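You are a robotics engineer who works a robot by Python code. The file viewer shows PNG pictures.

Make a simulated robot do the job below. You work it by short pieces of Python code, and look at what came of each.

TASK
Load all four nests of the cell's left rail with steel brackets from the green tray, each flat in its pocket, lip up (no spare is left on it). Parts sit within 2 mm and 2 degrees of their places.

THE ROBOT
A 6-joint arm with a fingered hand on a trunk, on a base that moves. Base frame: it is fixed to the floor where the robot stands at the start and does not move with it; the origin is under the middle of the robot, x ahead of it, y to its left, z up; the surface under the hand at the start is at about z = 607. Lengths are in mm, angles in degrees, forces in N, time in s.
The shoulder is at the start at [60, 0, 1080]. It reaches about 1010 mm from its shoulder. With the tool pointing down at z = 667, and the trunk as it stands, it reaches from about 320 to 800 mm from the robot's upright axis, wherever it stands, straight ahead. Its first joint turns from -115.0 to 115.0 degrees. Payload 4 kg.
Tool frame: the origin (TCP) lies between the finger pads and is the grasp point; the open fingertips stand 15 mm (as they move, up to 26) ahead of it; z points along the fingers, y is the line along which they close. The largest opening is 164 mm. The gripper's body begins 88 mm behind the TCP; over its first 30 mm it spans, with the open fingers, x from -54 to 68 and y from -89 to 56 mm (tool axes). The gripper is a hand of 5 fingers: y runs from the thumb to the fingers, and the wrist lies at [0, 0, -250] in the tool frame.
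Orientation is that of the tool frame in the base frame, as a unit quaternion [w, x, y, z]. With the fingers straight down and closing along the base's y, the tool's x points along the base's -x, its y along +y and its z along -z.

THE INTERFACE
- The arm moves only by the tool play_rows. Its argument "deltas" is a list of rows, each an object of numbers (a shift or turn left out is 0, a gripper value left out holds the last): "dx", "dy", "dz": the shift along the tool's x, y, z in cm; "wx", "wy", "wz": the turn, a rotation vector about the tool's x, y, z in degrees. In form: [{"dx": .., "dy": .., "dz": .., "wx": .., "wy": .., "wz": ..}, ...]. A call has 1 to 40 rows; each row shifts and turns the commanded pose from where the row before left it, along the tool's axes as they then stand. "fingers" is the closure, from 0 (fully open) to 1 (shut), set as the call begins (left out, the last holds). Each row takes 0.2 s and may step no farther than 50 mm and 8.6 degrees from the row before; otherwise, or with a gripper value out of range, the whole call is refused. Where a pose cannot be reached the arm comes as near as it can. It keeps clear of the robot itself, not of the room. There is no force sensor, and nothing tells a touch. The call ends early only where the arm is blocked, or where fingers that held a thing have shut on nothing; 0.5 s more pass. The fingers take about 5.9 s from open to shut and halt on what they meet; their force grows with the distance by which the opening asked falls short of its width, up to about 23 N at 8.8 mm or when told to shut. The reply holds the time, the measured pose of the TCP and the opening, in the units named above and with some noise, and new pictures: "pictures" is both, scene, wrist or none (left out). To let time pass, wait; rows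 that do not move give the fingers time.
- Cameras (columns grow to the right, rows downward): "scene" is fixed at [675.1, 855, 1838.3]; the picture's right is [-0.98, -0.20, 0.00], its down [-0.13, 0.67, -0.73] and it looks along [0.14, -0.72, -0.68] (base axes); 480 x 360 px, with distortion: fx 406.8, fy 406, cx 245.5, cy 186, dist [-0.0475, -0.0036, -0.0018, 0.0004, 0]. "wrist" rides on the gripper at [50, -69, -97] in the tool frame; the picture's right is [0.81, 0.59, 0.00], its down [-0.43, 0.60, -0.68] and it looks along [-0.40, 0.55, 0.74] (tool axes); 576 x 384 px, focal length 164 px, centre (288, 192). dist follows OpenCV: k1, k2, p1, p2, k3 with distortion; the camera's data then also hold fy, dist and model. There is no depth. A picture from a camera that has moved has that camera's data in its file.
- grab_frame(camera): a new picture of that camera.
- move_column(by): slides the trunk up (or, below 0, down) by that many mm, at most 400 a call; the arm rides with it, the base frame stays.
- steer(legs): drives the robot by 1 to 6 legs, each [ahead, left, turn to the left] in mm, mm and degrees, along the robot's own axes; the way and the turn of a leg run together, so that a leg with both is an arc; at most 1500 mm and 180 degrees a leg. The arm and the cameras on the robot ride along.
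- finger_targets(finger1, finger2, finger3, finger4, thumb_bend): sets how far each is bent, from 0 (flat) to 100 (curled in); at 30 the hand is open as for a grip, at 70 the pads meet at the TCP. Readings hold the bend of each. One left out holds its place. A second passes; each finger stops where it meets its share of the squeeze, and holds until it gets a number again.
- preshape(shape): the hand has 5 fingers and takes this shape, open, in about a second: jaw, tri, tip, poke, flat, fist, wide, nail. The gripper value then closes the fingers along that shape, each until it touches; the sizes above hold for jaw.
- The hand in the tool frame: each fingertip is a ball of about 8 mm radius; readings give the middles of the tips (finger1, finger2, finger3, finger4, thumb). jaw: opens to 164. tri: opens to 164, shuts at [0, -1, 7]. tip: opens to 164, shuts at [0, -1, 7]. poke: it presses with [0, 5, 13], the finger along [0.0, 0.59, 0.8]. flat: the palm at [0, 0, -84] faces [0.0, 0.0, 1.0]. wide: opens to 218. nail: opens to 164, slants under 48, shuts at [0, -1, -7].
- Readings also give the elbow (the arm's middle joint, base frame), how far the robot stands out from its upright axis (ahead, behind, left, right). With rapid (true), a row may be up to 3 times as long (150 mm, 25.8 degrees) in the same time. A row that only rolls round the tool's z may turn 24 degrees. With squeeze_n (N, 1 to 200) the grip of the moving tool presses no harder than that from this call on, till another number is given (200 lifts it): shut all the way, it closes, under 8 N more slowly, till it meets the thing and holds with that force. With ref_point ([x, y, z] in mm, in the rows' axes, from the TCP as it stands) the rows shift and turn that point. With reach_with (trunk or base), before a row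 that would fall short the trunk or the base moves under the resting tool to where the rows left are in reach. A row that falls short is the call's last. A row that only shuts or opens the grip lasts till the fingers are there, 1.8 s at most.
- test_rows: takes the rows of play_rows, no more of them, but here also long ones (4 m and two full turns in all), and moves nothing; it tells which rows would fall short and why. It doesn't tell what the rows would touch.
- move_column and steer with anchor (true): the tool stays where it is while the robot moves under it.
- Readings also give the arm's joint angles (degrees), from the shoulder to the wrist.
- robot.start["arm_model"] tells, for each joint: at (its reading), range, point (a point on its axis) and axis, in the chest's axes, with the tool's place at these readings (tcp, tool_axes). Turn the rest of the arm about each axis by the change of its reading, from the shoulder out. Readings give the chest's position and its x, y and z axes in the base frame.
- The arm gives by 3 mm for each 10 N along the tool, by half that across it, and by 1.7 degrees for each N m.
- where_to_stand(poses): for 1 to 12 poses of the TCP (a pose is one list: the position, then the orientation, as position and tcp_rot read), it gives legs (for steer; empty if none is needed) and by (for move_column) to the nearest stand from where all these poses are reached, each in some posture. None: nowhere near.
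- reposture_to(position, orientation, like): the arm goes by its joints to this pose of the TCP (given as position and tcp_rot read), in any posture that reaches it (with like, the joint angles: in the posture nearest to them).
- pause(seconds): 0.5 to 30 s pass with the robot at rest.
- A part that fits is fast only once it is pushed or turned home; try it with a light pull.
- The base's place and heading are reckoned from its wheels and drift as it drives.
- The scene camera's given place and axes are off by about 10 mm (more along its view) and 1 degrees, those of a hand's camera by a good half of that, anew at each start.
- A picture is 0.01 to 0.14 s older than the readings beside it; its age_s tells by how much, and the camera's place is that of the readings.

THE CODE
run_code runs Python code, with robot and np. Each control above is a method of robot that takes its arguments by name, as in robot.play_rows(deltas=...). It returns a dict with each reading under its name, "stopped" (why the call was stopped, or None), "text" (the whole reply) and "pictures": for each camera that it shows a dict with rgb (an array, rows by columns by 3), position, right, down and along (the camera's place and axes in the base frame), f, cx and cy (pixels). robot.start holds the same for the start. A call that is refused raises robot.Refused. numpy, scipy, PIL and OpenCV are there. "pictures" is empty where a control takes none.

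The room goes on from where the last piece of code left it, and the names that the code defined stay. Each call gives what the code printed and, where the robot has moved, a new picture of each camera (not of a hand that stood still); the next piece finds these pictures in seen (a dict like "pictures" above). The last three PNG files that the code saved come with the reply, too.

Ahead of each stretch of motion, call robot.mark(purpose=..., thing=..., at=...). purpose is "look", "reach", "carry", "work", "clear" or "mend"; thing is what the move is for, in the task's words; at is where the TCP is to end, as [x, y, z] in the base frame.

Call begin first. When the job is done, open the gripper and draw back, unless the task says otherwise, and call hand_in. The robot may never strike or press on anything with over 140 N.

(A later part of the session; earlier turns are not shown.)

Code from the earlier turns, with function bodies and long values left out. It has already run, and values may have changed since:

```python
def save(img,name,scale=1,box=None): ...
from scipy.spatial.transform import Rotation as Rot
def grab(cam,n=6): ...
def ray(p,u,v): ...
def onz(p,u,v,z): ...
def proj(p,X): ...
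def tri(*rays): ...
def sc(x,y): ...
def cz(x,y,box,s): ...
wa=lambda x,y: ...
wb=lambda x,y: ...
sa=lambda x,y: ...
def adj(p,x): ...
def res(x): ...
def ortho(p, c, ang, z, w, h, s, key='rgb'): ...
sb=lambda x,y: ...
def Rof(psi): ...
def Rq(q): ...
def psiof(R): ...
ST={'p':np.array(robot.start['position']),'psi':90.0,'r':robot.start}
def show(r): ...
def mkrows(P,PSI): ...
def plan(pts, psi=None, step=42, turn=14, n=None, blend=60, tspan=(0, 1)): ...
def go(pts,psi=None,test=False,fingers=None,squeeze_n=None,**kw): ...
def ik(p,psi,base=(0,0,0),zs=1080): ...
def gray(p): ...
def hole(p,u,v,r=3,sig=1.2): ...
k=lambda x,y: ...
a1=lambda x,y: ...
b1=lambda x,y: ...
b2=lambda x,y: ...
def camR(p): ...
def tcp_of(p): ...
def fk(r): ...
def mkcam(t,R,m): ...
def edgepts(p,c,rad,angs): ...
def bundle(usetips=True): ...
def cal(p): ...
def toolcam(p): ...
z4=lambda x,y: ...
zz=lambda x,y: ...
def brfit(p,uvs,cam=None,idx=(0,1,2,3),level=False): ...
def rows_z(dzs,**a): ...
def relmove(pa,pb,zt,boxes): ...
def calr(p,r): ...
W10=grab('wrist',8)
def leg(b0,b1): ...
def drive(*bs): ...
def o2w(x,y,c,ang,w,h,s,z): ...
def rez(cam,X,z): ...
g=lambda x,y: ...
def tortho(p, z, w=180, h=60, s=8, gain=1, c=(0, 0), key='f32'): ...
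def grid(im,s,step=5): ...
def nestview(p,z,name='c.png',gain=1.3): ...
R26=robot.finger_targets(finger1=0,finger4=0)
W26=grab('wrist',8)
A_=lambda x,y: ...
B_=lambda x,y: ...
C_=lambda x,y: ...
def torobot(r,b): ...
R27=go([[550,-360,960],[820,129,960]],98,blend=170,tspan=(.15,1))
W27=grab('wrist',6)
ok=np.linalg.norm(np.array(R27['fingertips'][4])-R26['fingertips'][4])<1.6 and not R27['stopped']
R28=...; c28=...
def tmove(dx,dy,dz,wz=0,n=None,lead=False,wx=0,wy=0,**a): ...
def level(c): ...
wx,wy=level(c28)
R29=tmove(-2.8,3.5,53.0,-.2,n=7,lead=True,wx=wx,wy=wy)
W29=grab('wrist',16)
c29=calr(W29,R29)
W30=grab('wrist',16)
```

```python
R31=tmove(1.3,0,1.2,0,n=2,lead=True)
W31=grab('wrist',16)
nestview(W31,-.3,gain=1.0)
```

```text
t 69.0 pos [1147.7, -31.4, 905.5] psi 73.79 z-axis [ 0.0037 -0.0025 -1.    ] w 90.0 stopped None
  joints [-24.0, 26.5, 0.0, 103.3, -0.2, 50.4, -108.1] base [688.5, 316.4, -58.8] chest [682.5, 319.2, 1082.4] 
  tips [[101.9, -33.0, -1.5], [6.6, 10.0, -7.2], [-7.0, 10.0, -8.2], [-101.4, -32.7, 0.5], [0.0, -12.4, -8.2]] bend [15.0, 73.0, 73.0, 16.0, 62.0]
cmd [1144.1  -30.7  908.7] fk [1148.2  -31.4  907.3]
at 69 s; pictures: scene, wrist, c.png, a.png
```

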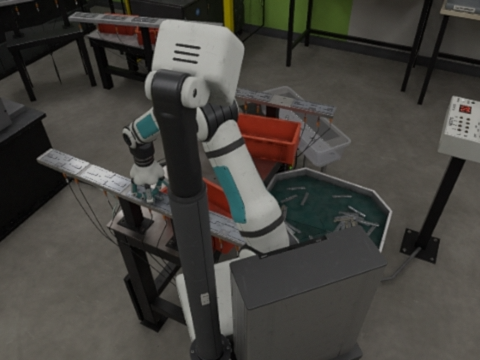

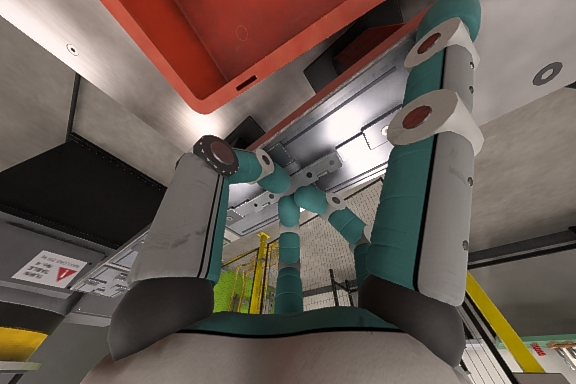

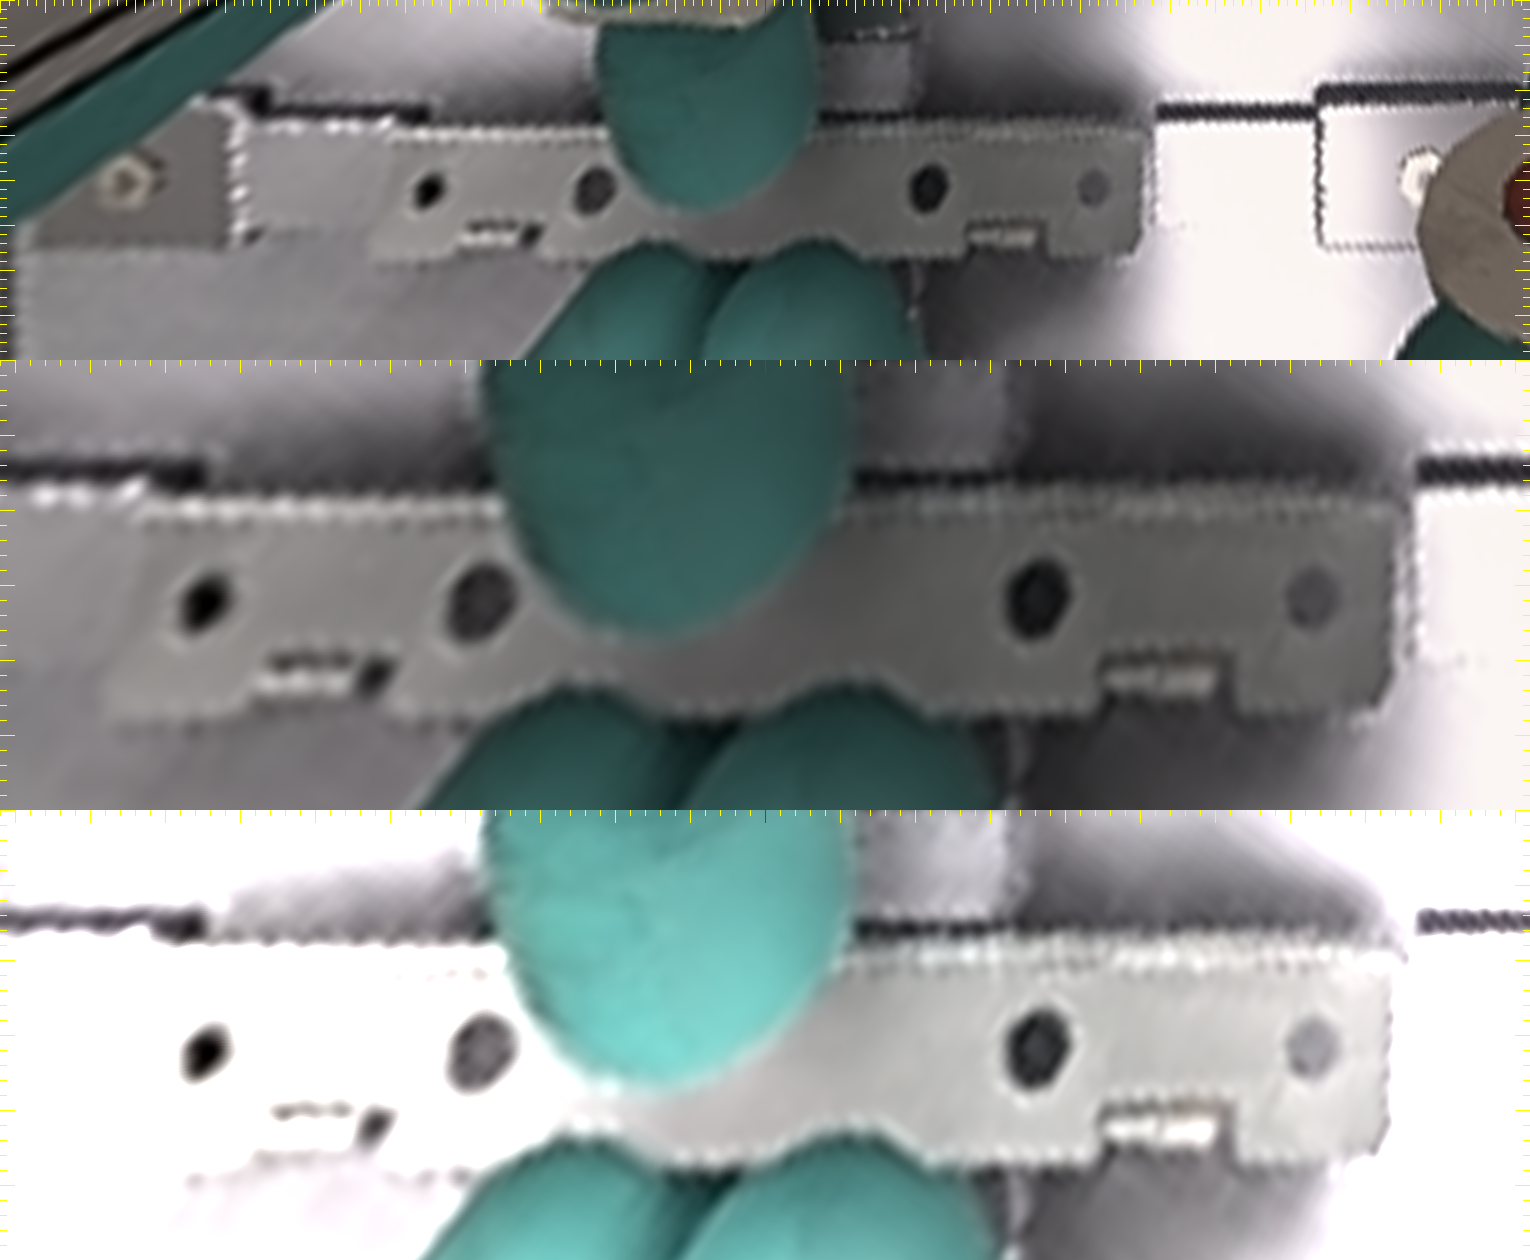

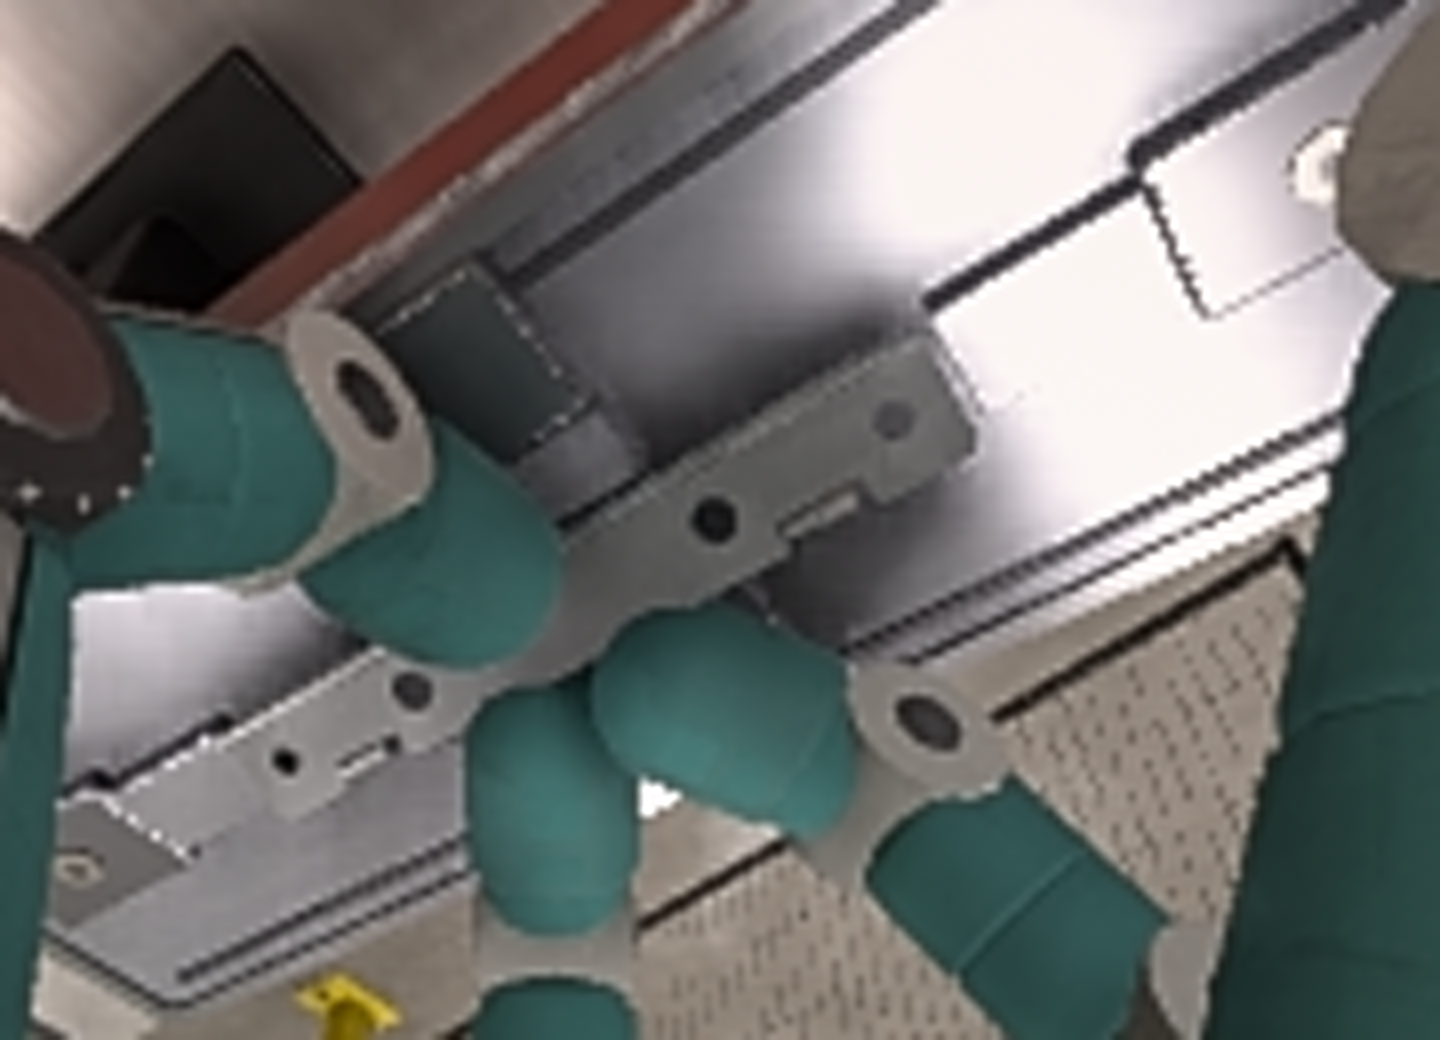

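```python
R32=tmove(.55,0,.8,0,n=2,lead=True)
W32=grab('wrist',16)
def redge(p,z):
    im=tortho(p,z,16,6,20,c=(43,-1)).astype(float).mean((0,2));return im
im=redge(W32,-.8);x=35+np.arange(320)/20;d=np.gradient(im);e=x[np.argmax(d*(x>42.3))];print('end wall at',e)
if 42.6<e<43.3:
    robot.mark(purpose='clear',thing='steel bracket in the second nest',at=[1148,-31,960])
    R33=rows_z([0,0,0],fingers=0.85)
    W33=grab('wrist',16)
    nestview(W33,-1,gain=1.0)
else: nestview(W32,-.8,gain=1.0)
```

```text
t 69.9 pos [1147.3, -31.2, 905.7] psi 73.79 z-axis [ 0.0034 -0.0045 -1.    ] w 91.1 stopped None
  joints [-24.0, 26.4, 0.0, 103.5, -0.2, 50.2, -108.2] base [688.5, 316.4, -58.8] chest [682.5, 319.4, 1082.4] 
  tips [[103.1, -34.5, -3.8], [6.6, 10.0, -7.2], [-7.0, 10.0, -8.2], [-100.7, -33.3, -1.7], [0.0, -12.4, -8.2]] bend [14.0, 73.0, 73.0, 15.0, 62.0]
cmd [1143.6  -30.5  907.9] fk [1147.8  -30.9  907.1]
end wall at 42.35
at 70 s; pictures: scene, wrist, c.png, a.png
```

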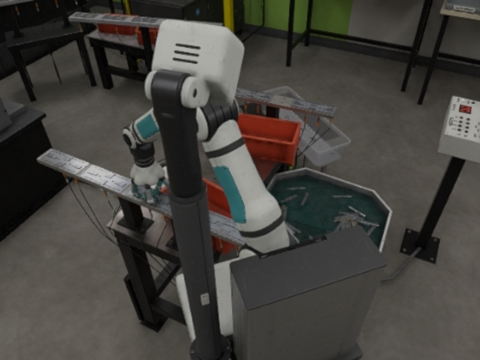

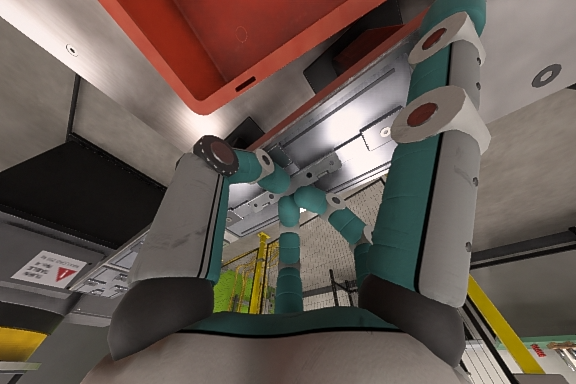

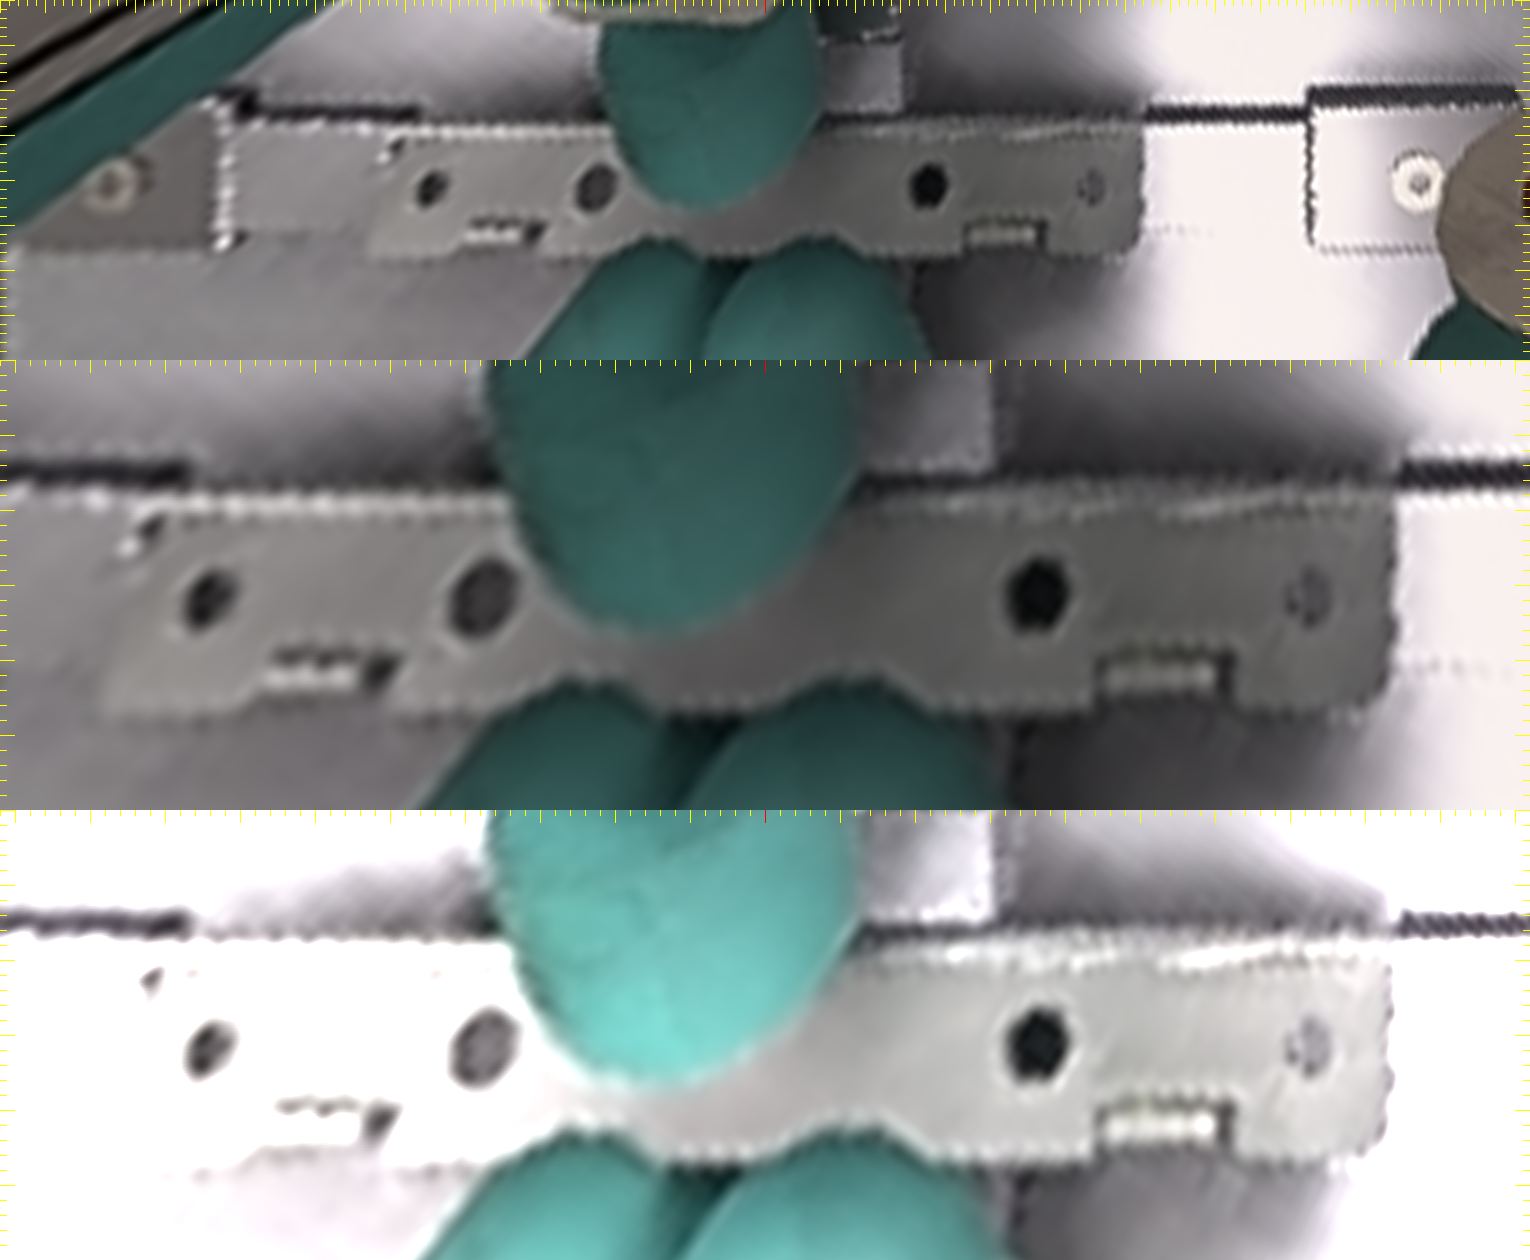

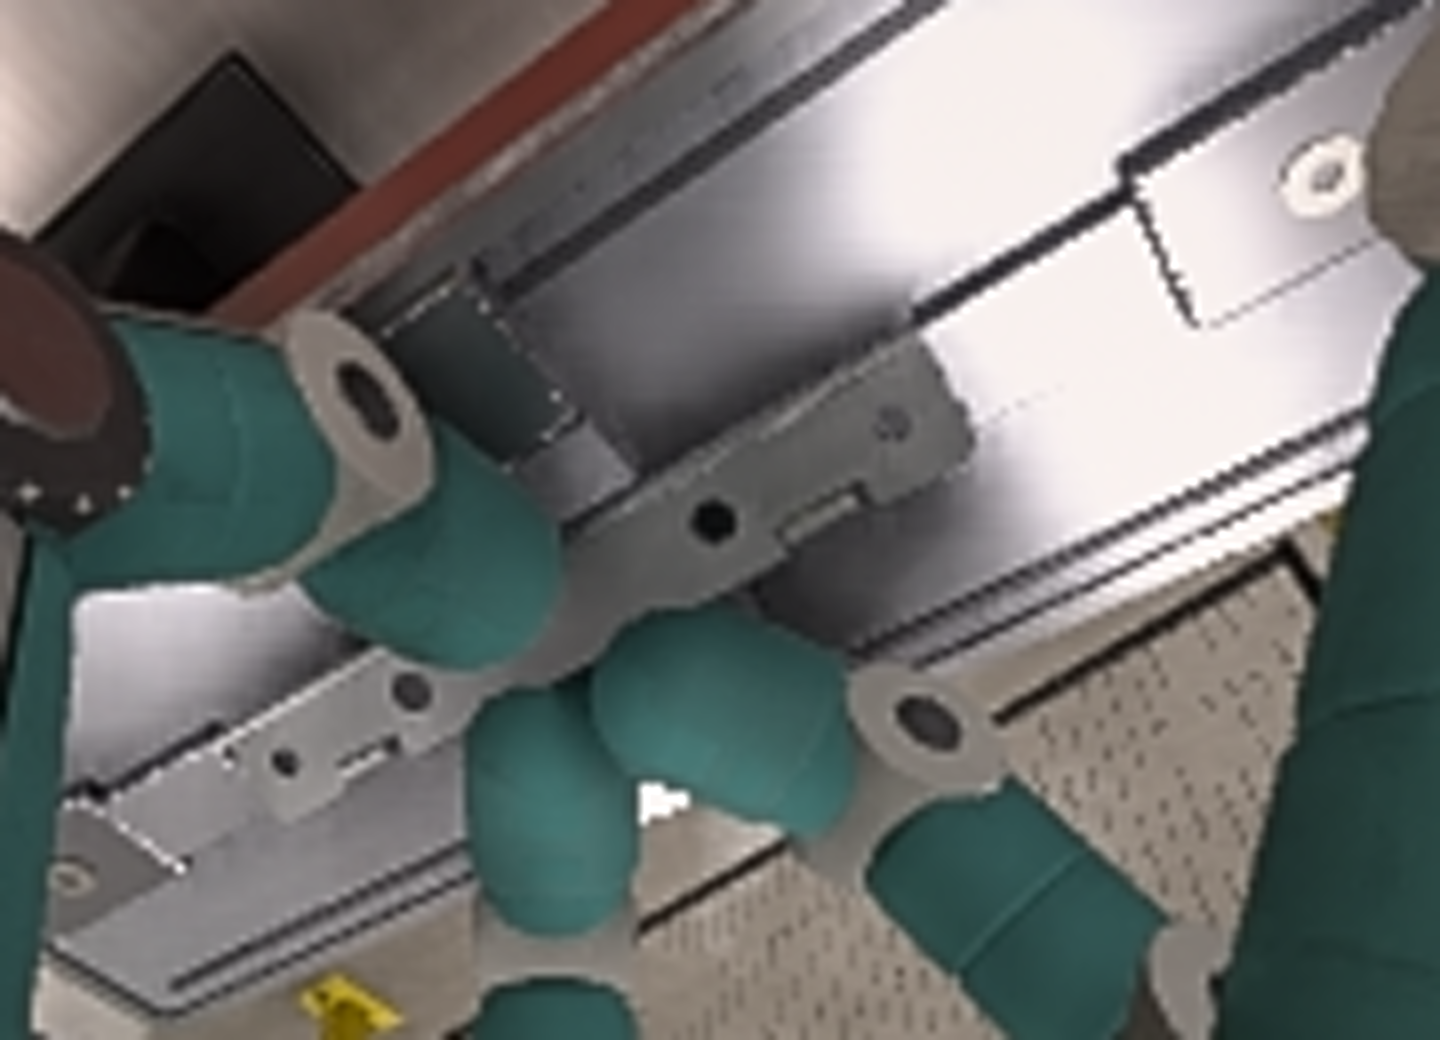

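```python
robot.mark(purpose='clear',thing='steel bracket in the second nest',at=[1148,-31,960])
R33=rows_z([0,0,0],fingers=0.85)
W33=grab('wrist',16)
nestview(W33,-1,gain=1.0)
```

```text
t 71.8 pos [1146.0, -30.9, 904.6] psi 73.67 z-axis [ 0.0014 -0.0042 -1.    ] w 26.4 stopped None
  joints [-23.9, 26.6, 0.0, 103.4, -0.2, 50.4, -108.2] base [688.5, 316.4, -58.8] chest [682.5, 319.3, 1082.3] 
  tips [[103.5, -33.3, -2.0], [11.2, 14.7, -9.7], [-11.6, 15.5, -9.5], [-105.3, -33.7, -4.8], [-0.1, -19.1, -9.1]] bend [13.0, 71.0, 71.0, 12.0, 58.0]
at 72 s; pictures: scene, wrist, c.png, a.png
```

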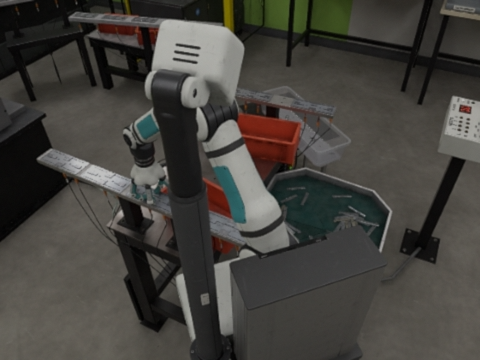

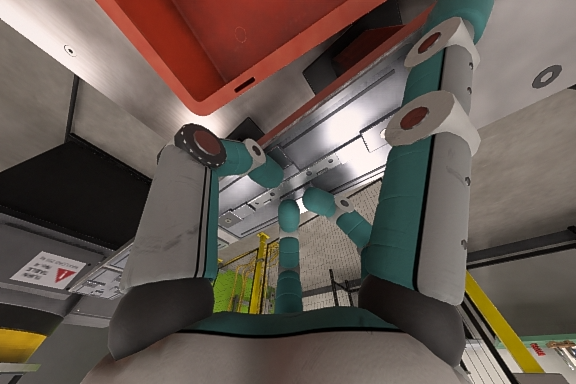

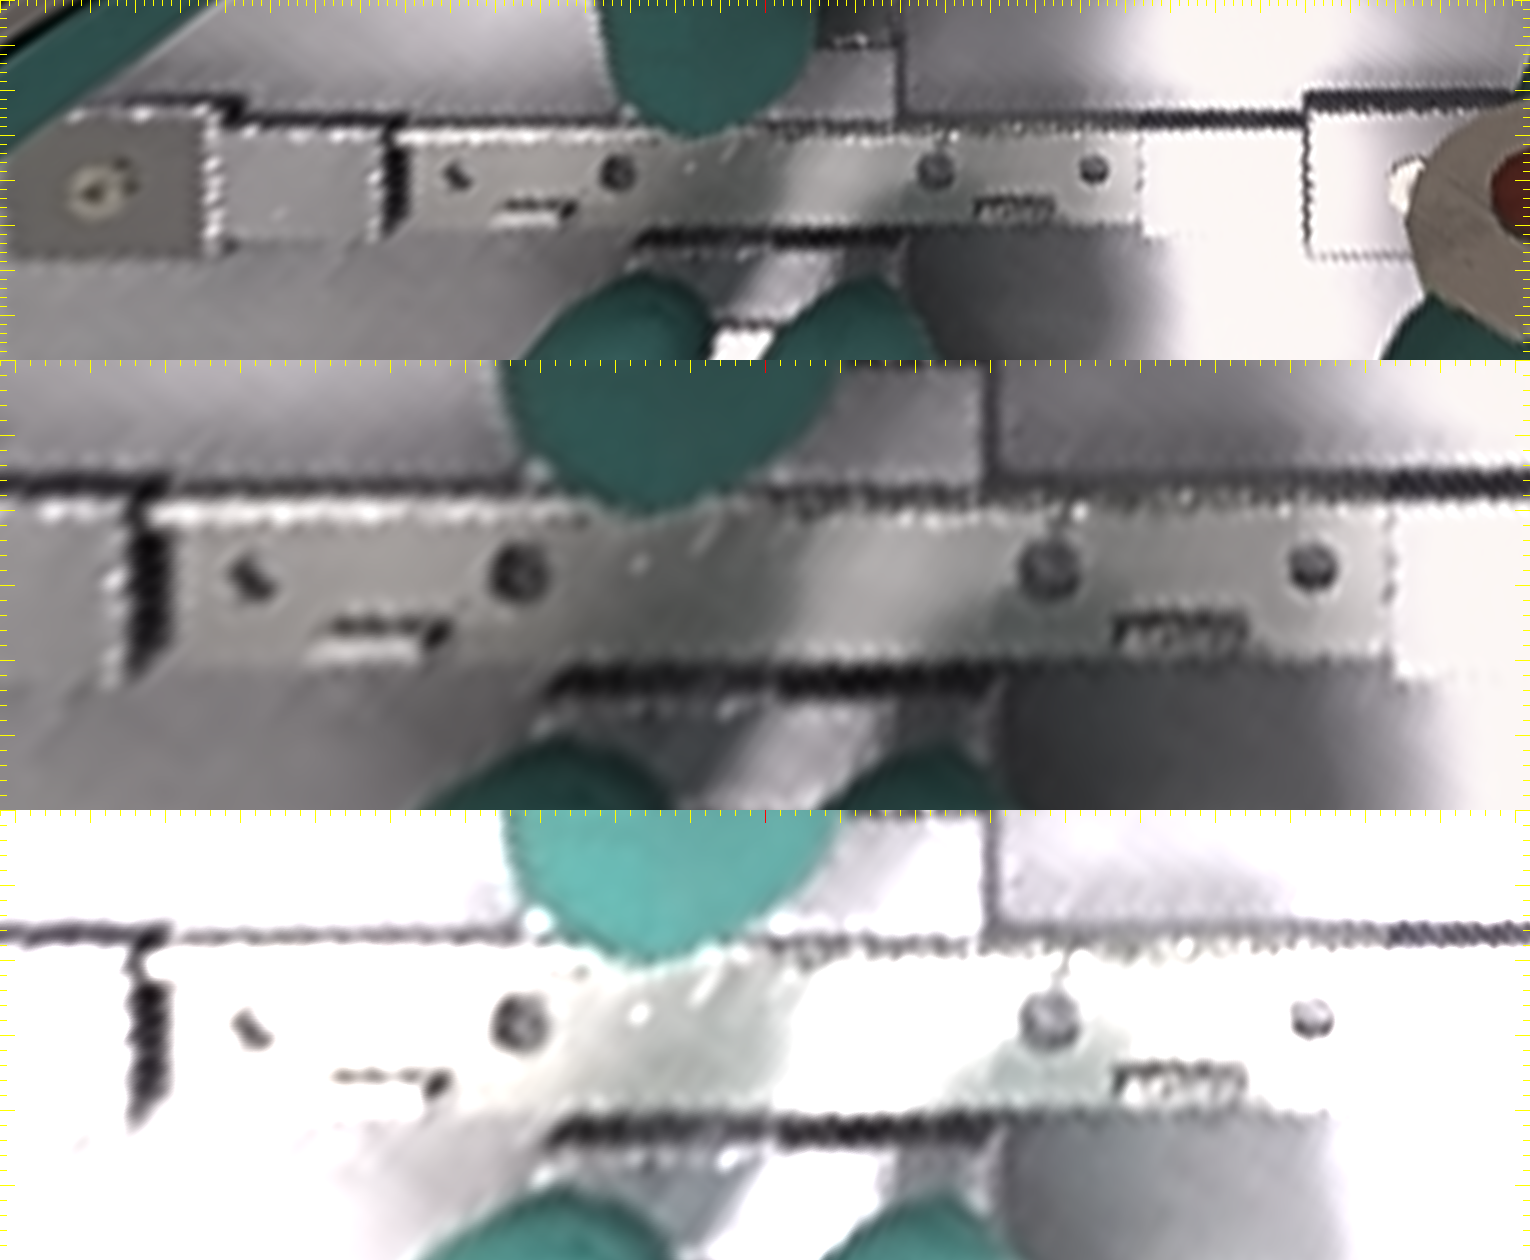

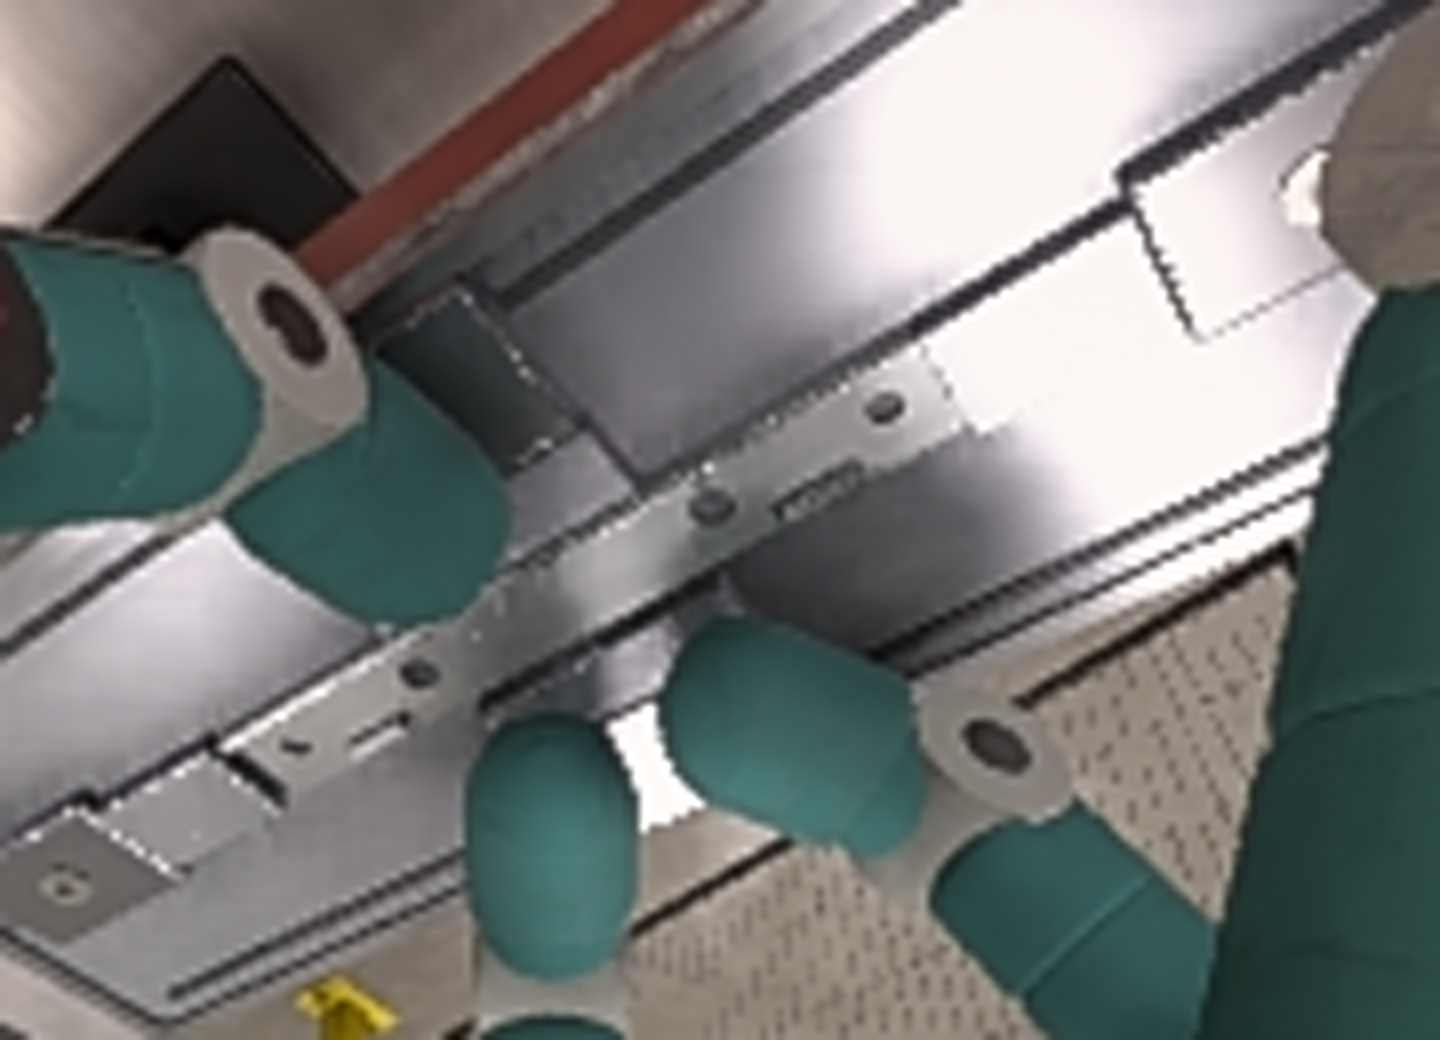

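```python
c33=calr(W33,R33);ST['p']=c33['tcp']-[0,0,.7];ST['psi']=psiof(c33['R'])
N2=c33['tcp'].copy();print(N2)
p=ST['p'];path=[[p[0],p[1],975],[730,-370,950],[660,-421,760],[660,-421,645]]
go(path,-12.4,test=True,blend=80,tspan=(.12,.85))
robot.mark(purpose='reach',thing='third steel bracket in the green tray',at=[660,-421,607])
R34=go(path,-12.4,blend=80,tspan=(.12,.85),squeeze_n=200)
W34=grab('wrist',12);c34=calr(W34,R34);print(c34['tcp'],level(c34))
save(grid(tortho(W34,c34['tcp'][2]-610,260,160,5.5),5.5),'a.png')
save(W34['rgb'],'b.png',2.5)
```

```text
[1146.55435999  -31.48130852  905.30125716]
24 every row is in reach
fingertips at the last pose, as now bent (base frame): [[650.0, -312.0, 647.0], [677.0, -412.0, 654.0], [672.0, -434.0, 654.0], [604.0, -516.0, 650.0], [641.0, -416.0, 654.0]]
t 77.6 pos [659.9, -419.8, 645.2] psi -12.43 z-axis [-0.0016 -0.0013 -1.    ] w 23.9 stopped None
  joints [35.8, 77.2, 0.0, 52.6, -0.7, 50.1, -81.5] base [688.5, 316.4, -58.8] chest [680.6, 318.0, 1082.2] 
  tips [[111.2, -35.7, -9.3], [11.2, 15.8, -7.6], [-12.2, 16.7, -7.6], [-113.3, -36.4, -10.9], [1.3, -19.5, -8.3]] bend [0.0, 70.0, 70.0, 0.0, 58.0]
[ 660.38407442 -419.96104454  645.46373399] (np.float64(0.012004962871699592), np.float64(0.14744679758345994))
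at 78 s; pictures: scene, wrist, a.png, b.png
```

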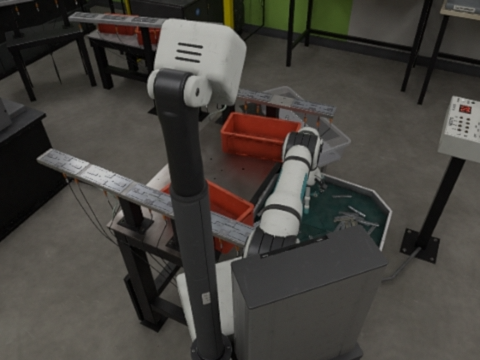

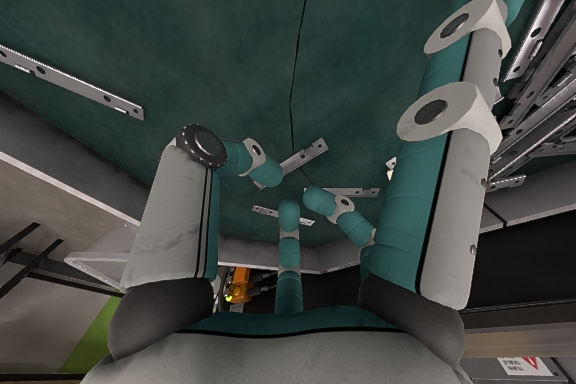

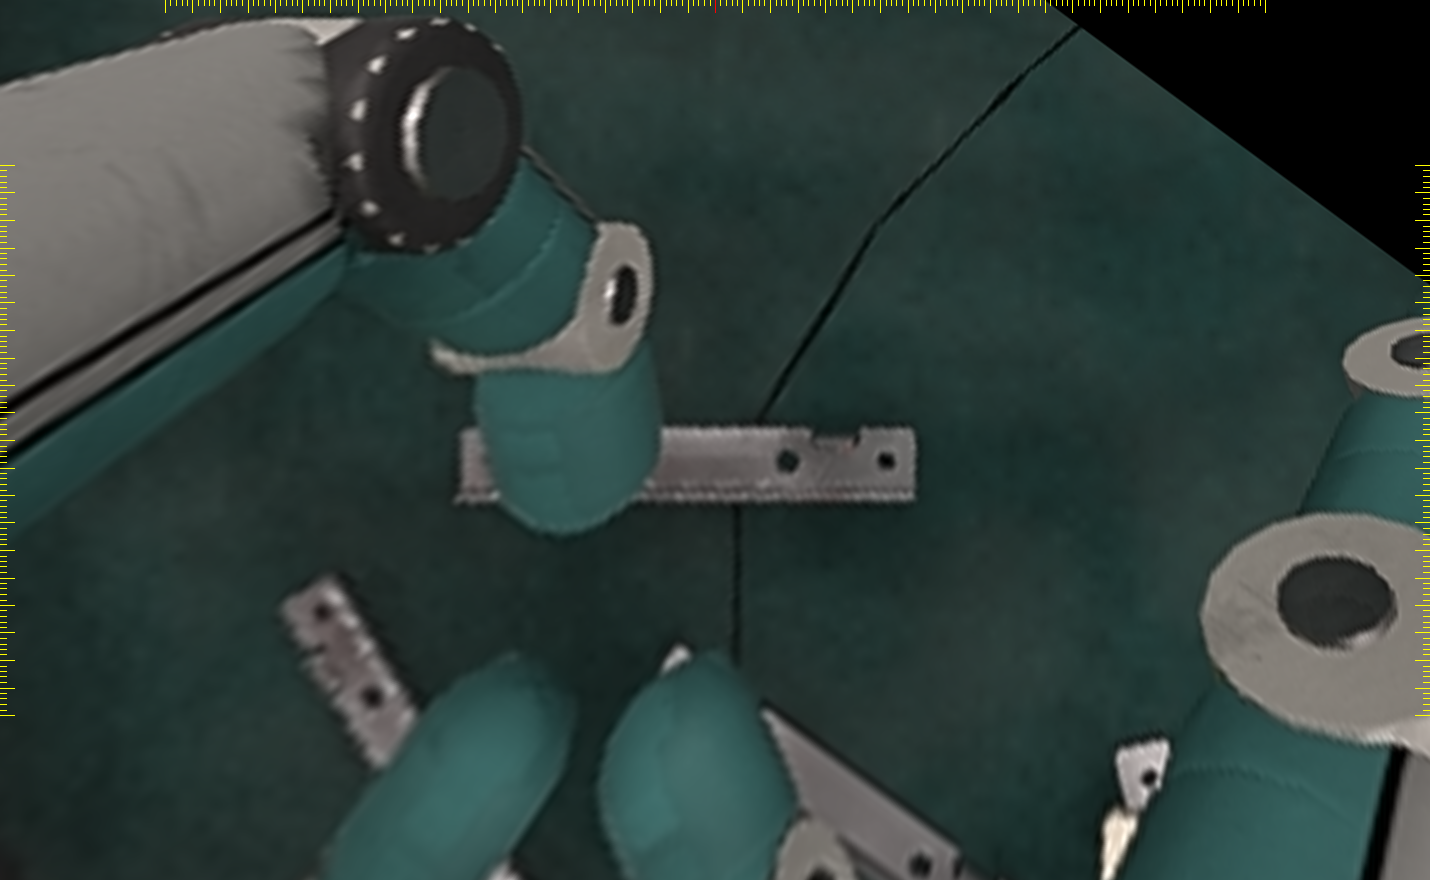

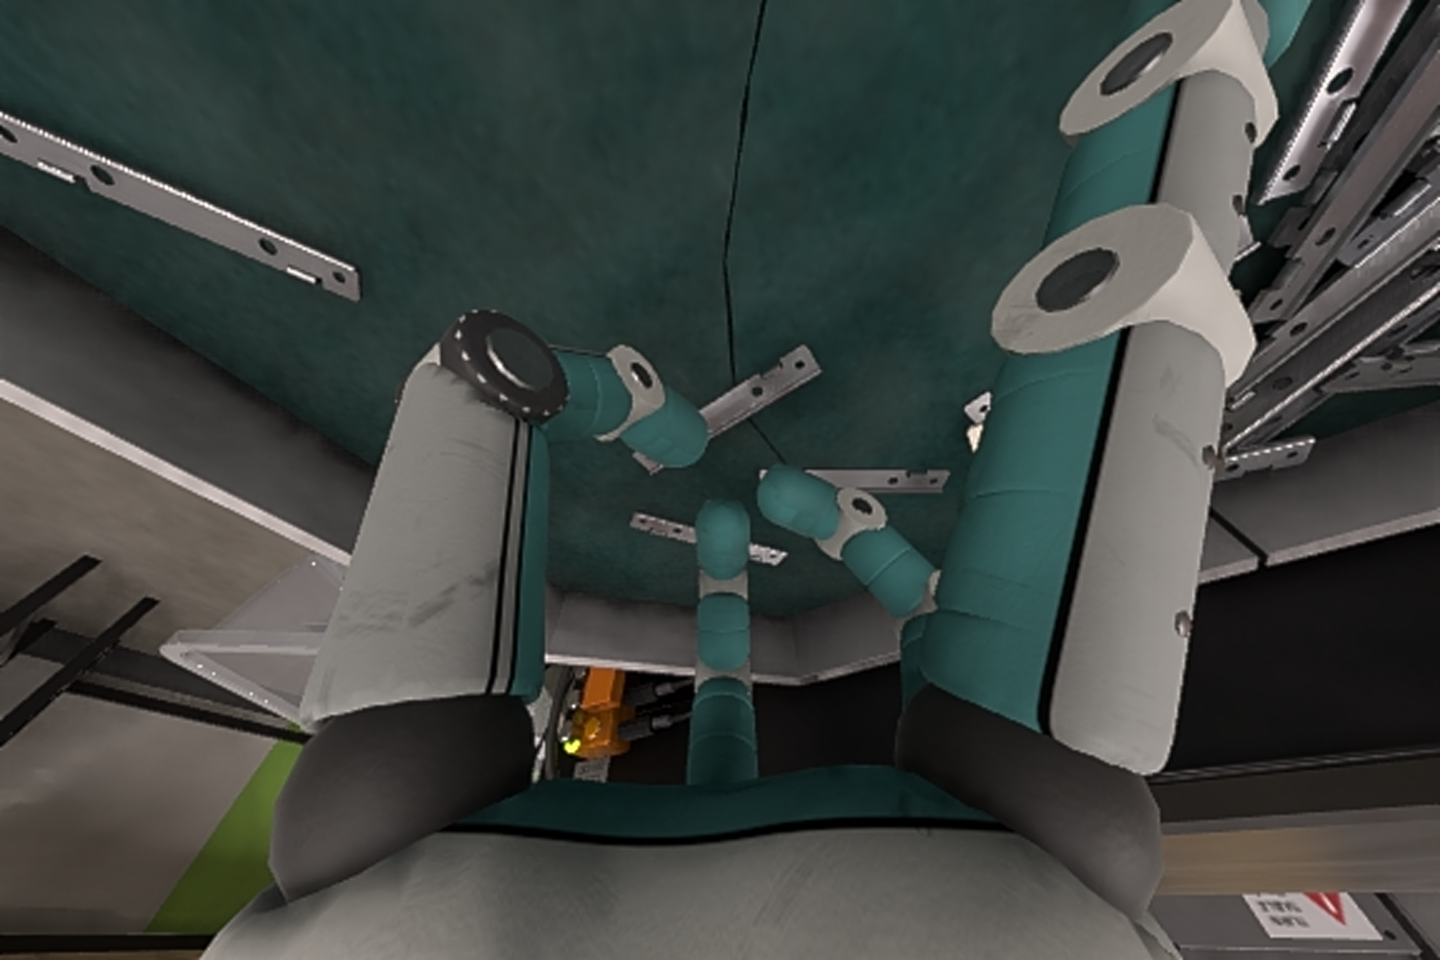

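```python
tc=toolcam(W34);zf=c34['tcp'][2]-608
a,b=onz(tc,*k(2,231),zf),onz(tc,*k(388,450),zf);tp=np.array([-113.3-5.5,-36.4+5.3,zf])
clr=np.linalg.norm(np.cross((b-a)/np.linalg.norm(b-a),tp-a));print(a,b,clr)
if clr>13:
    R35=tmove(-5.5,5.3,40.5,-.2,n=7,lead=True)
    W35=grab('wrist',8)
    save(W35['rgb'],'b.png',2.5)
    save(np.vstack([grid(tortho(p,-2.6,100,30,15,gain=1.3),15) for p in(W10,W35)]),'a.png')
```

```text
[-136.53643626 -170.41857514   37.46373399] [-129.48927568  -64.11285491   37.46373399] 8.482188293614568
at 78 s; pictures: none, as the robot has not moved
```

```python
save(np.clip(W34['f32']*2.2,0,255).astype(np.uint8),'a.png',6,(0,70,250,290))
save(grid(tortho(W34,zf,200,260,5,gain=2.5,c=(-100,-30)),5),'b.png')
for z in(643,646,649):print(z,[onz(tc,*k(*q),c34['tcp'][2]-z).round(0) for q in[(2,379),(346,552),(550,654)]])
```

```text
643 [array([-144., -141.,    2.]), array([-152.,  -50.,    2.]), array([-160.,   57.,    2.])]
646 [array([-139., -138.,   -1.]), array([-146.,  -50.,   -1.]), array([-154.,   54.,   -1.])]
649 [array([-133., -136.,   -4.]), array([-140.,  -51.,   -4.]), array([-148.,   50.,   -4.])]
at 78 s; pictures: a.png, b.png
```

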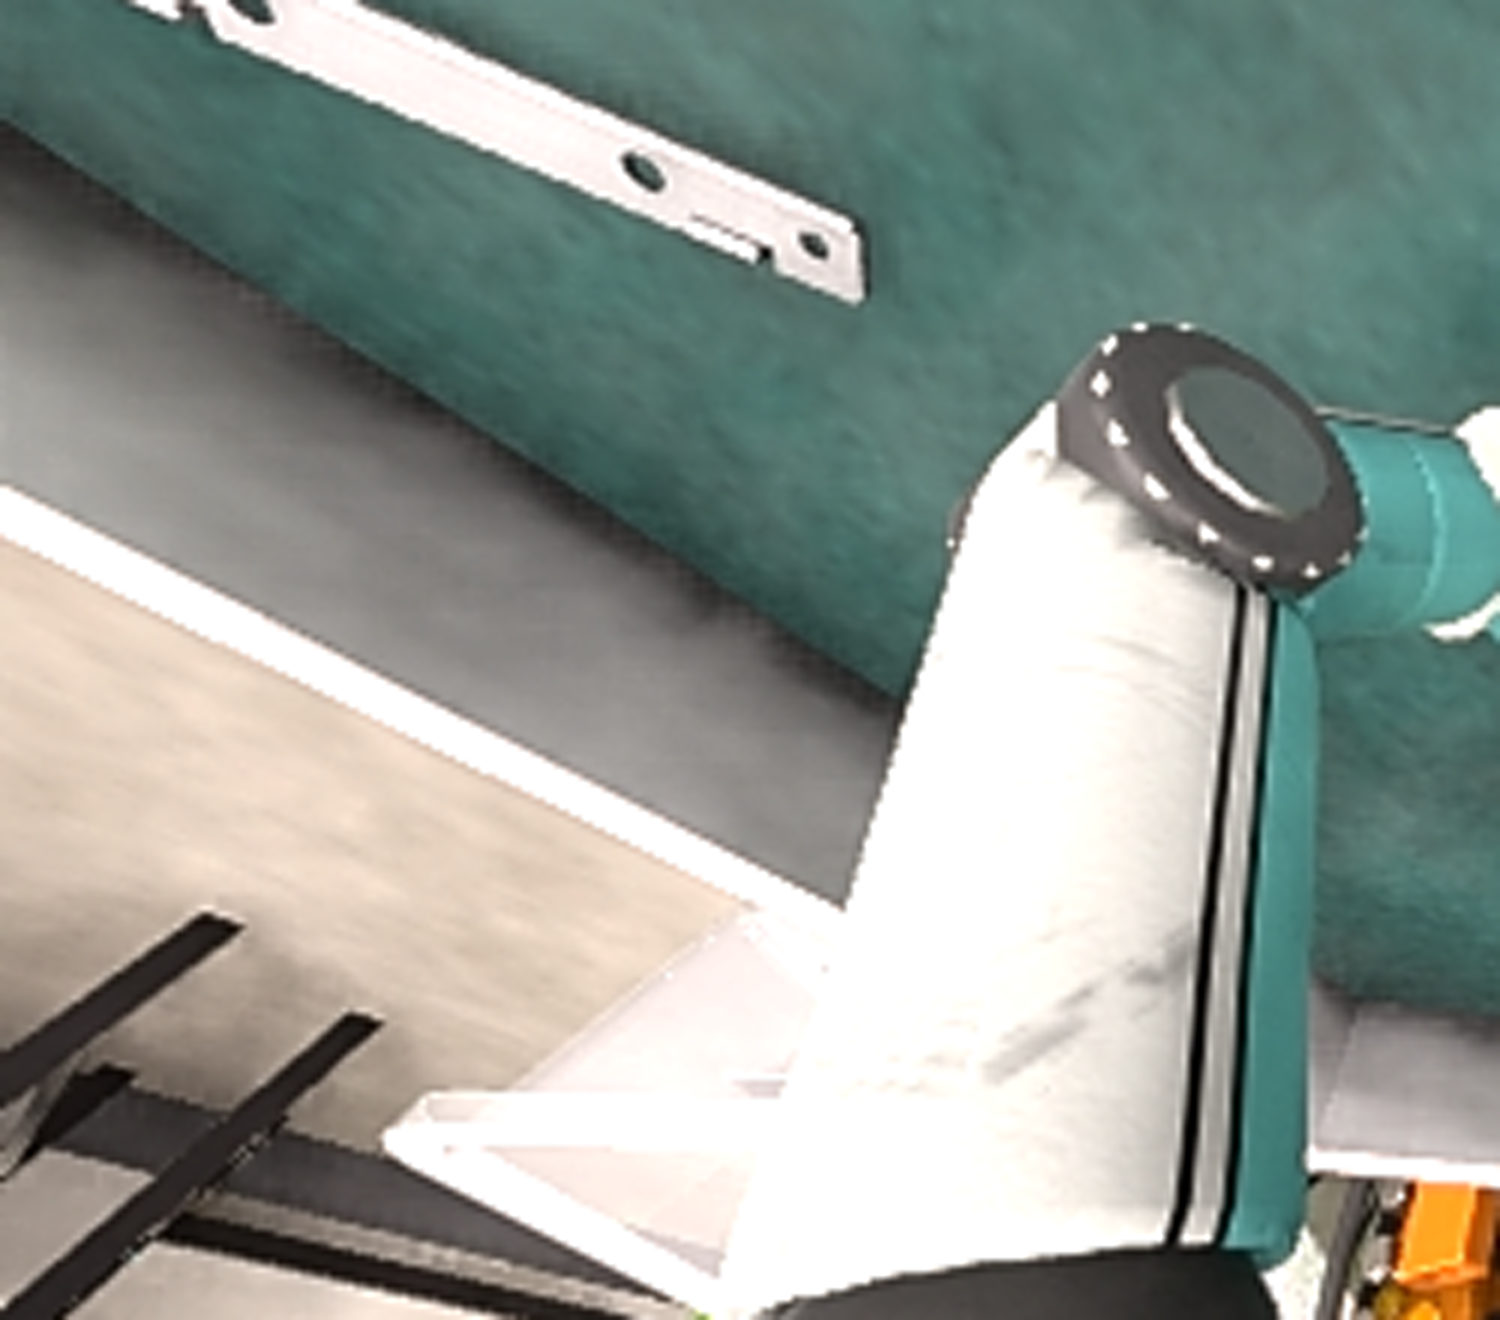

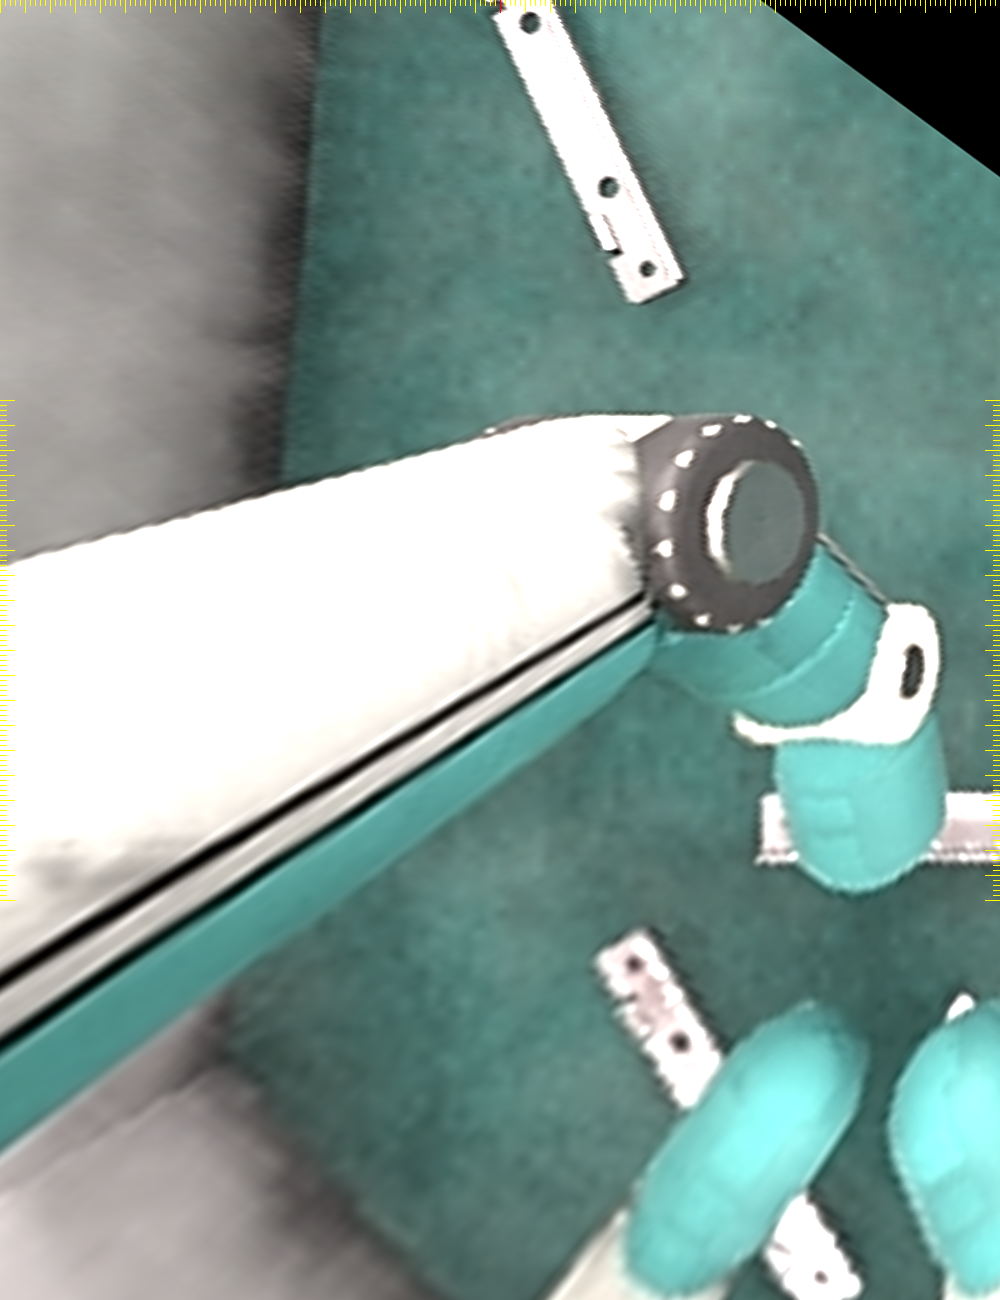

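```python
R35=tmove(-5.5,5.3,40.5,-.2,n=7,lead=True)
W35=grab('wrist',8)
save(W35['rgb'],'b.png',10,(220,130,360,250))
save(np.vstack([grid(tortho(p,-2.6,100,30,15,gain=1.3),15) for p in(W10,W35)]),'a.png')
```

```text
t 79.5 pos [663.6, -426.5, 606.8] psi -12.43 z-axis [-3.0e-04 -2.8e-03 -1.0e+00] w 24.9 stopped None
  joints [35.5, 84.3, 0.0, 44.5, -0.6, 51.1, -81.4] base [688.5, 316.4, -58.7] chest [680.7, 318.3, 1082.3] 
  tips [[111.2, -35.7, -9.3], [11.8, 15.8, -8.1], [-11.3, 16.1, -8.5], [-113.3, -36.4, -10.9], [1.3, -19.5, -8.3]] bend [0.0, 70.0, 70.0, 0.0, 58.0]
cmd [ 664.  -427.5  604.5] fk [ 664.8 -426.4  607.8]
at 79 s; pictures: scene, wrist, b.png, a.png
```

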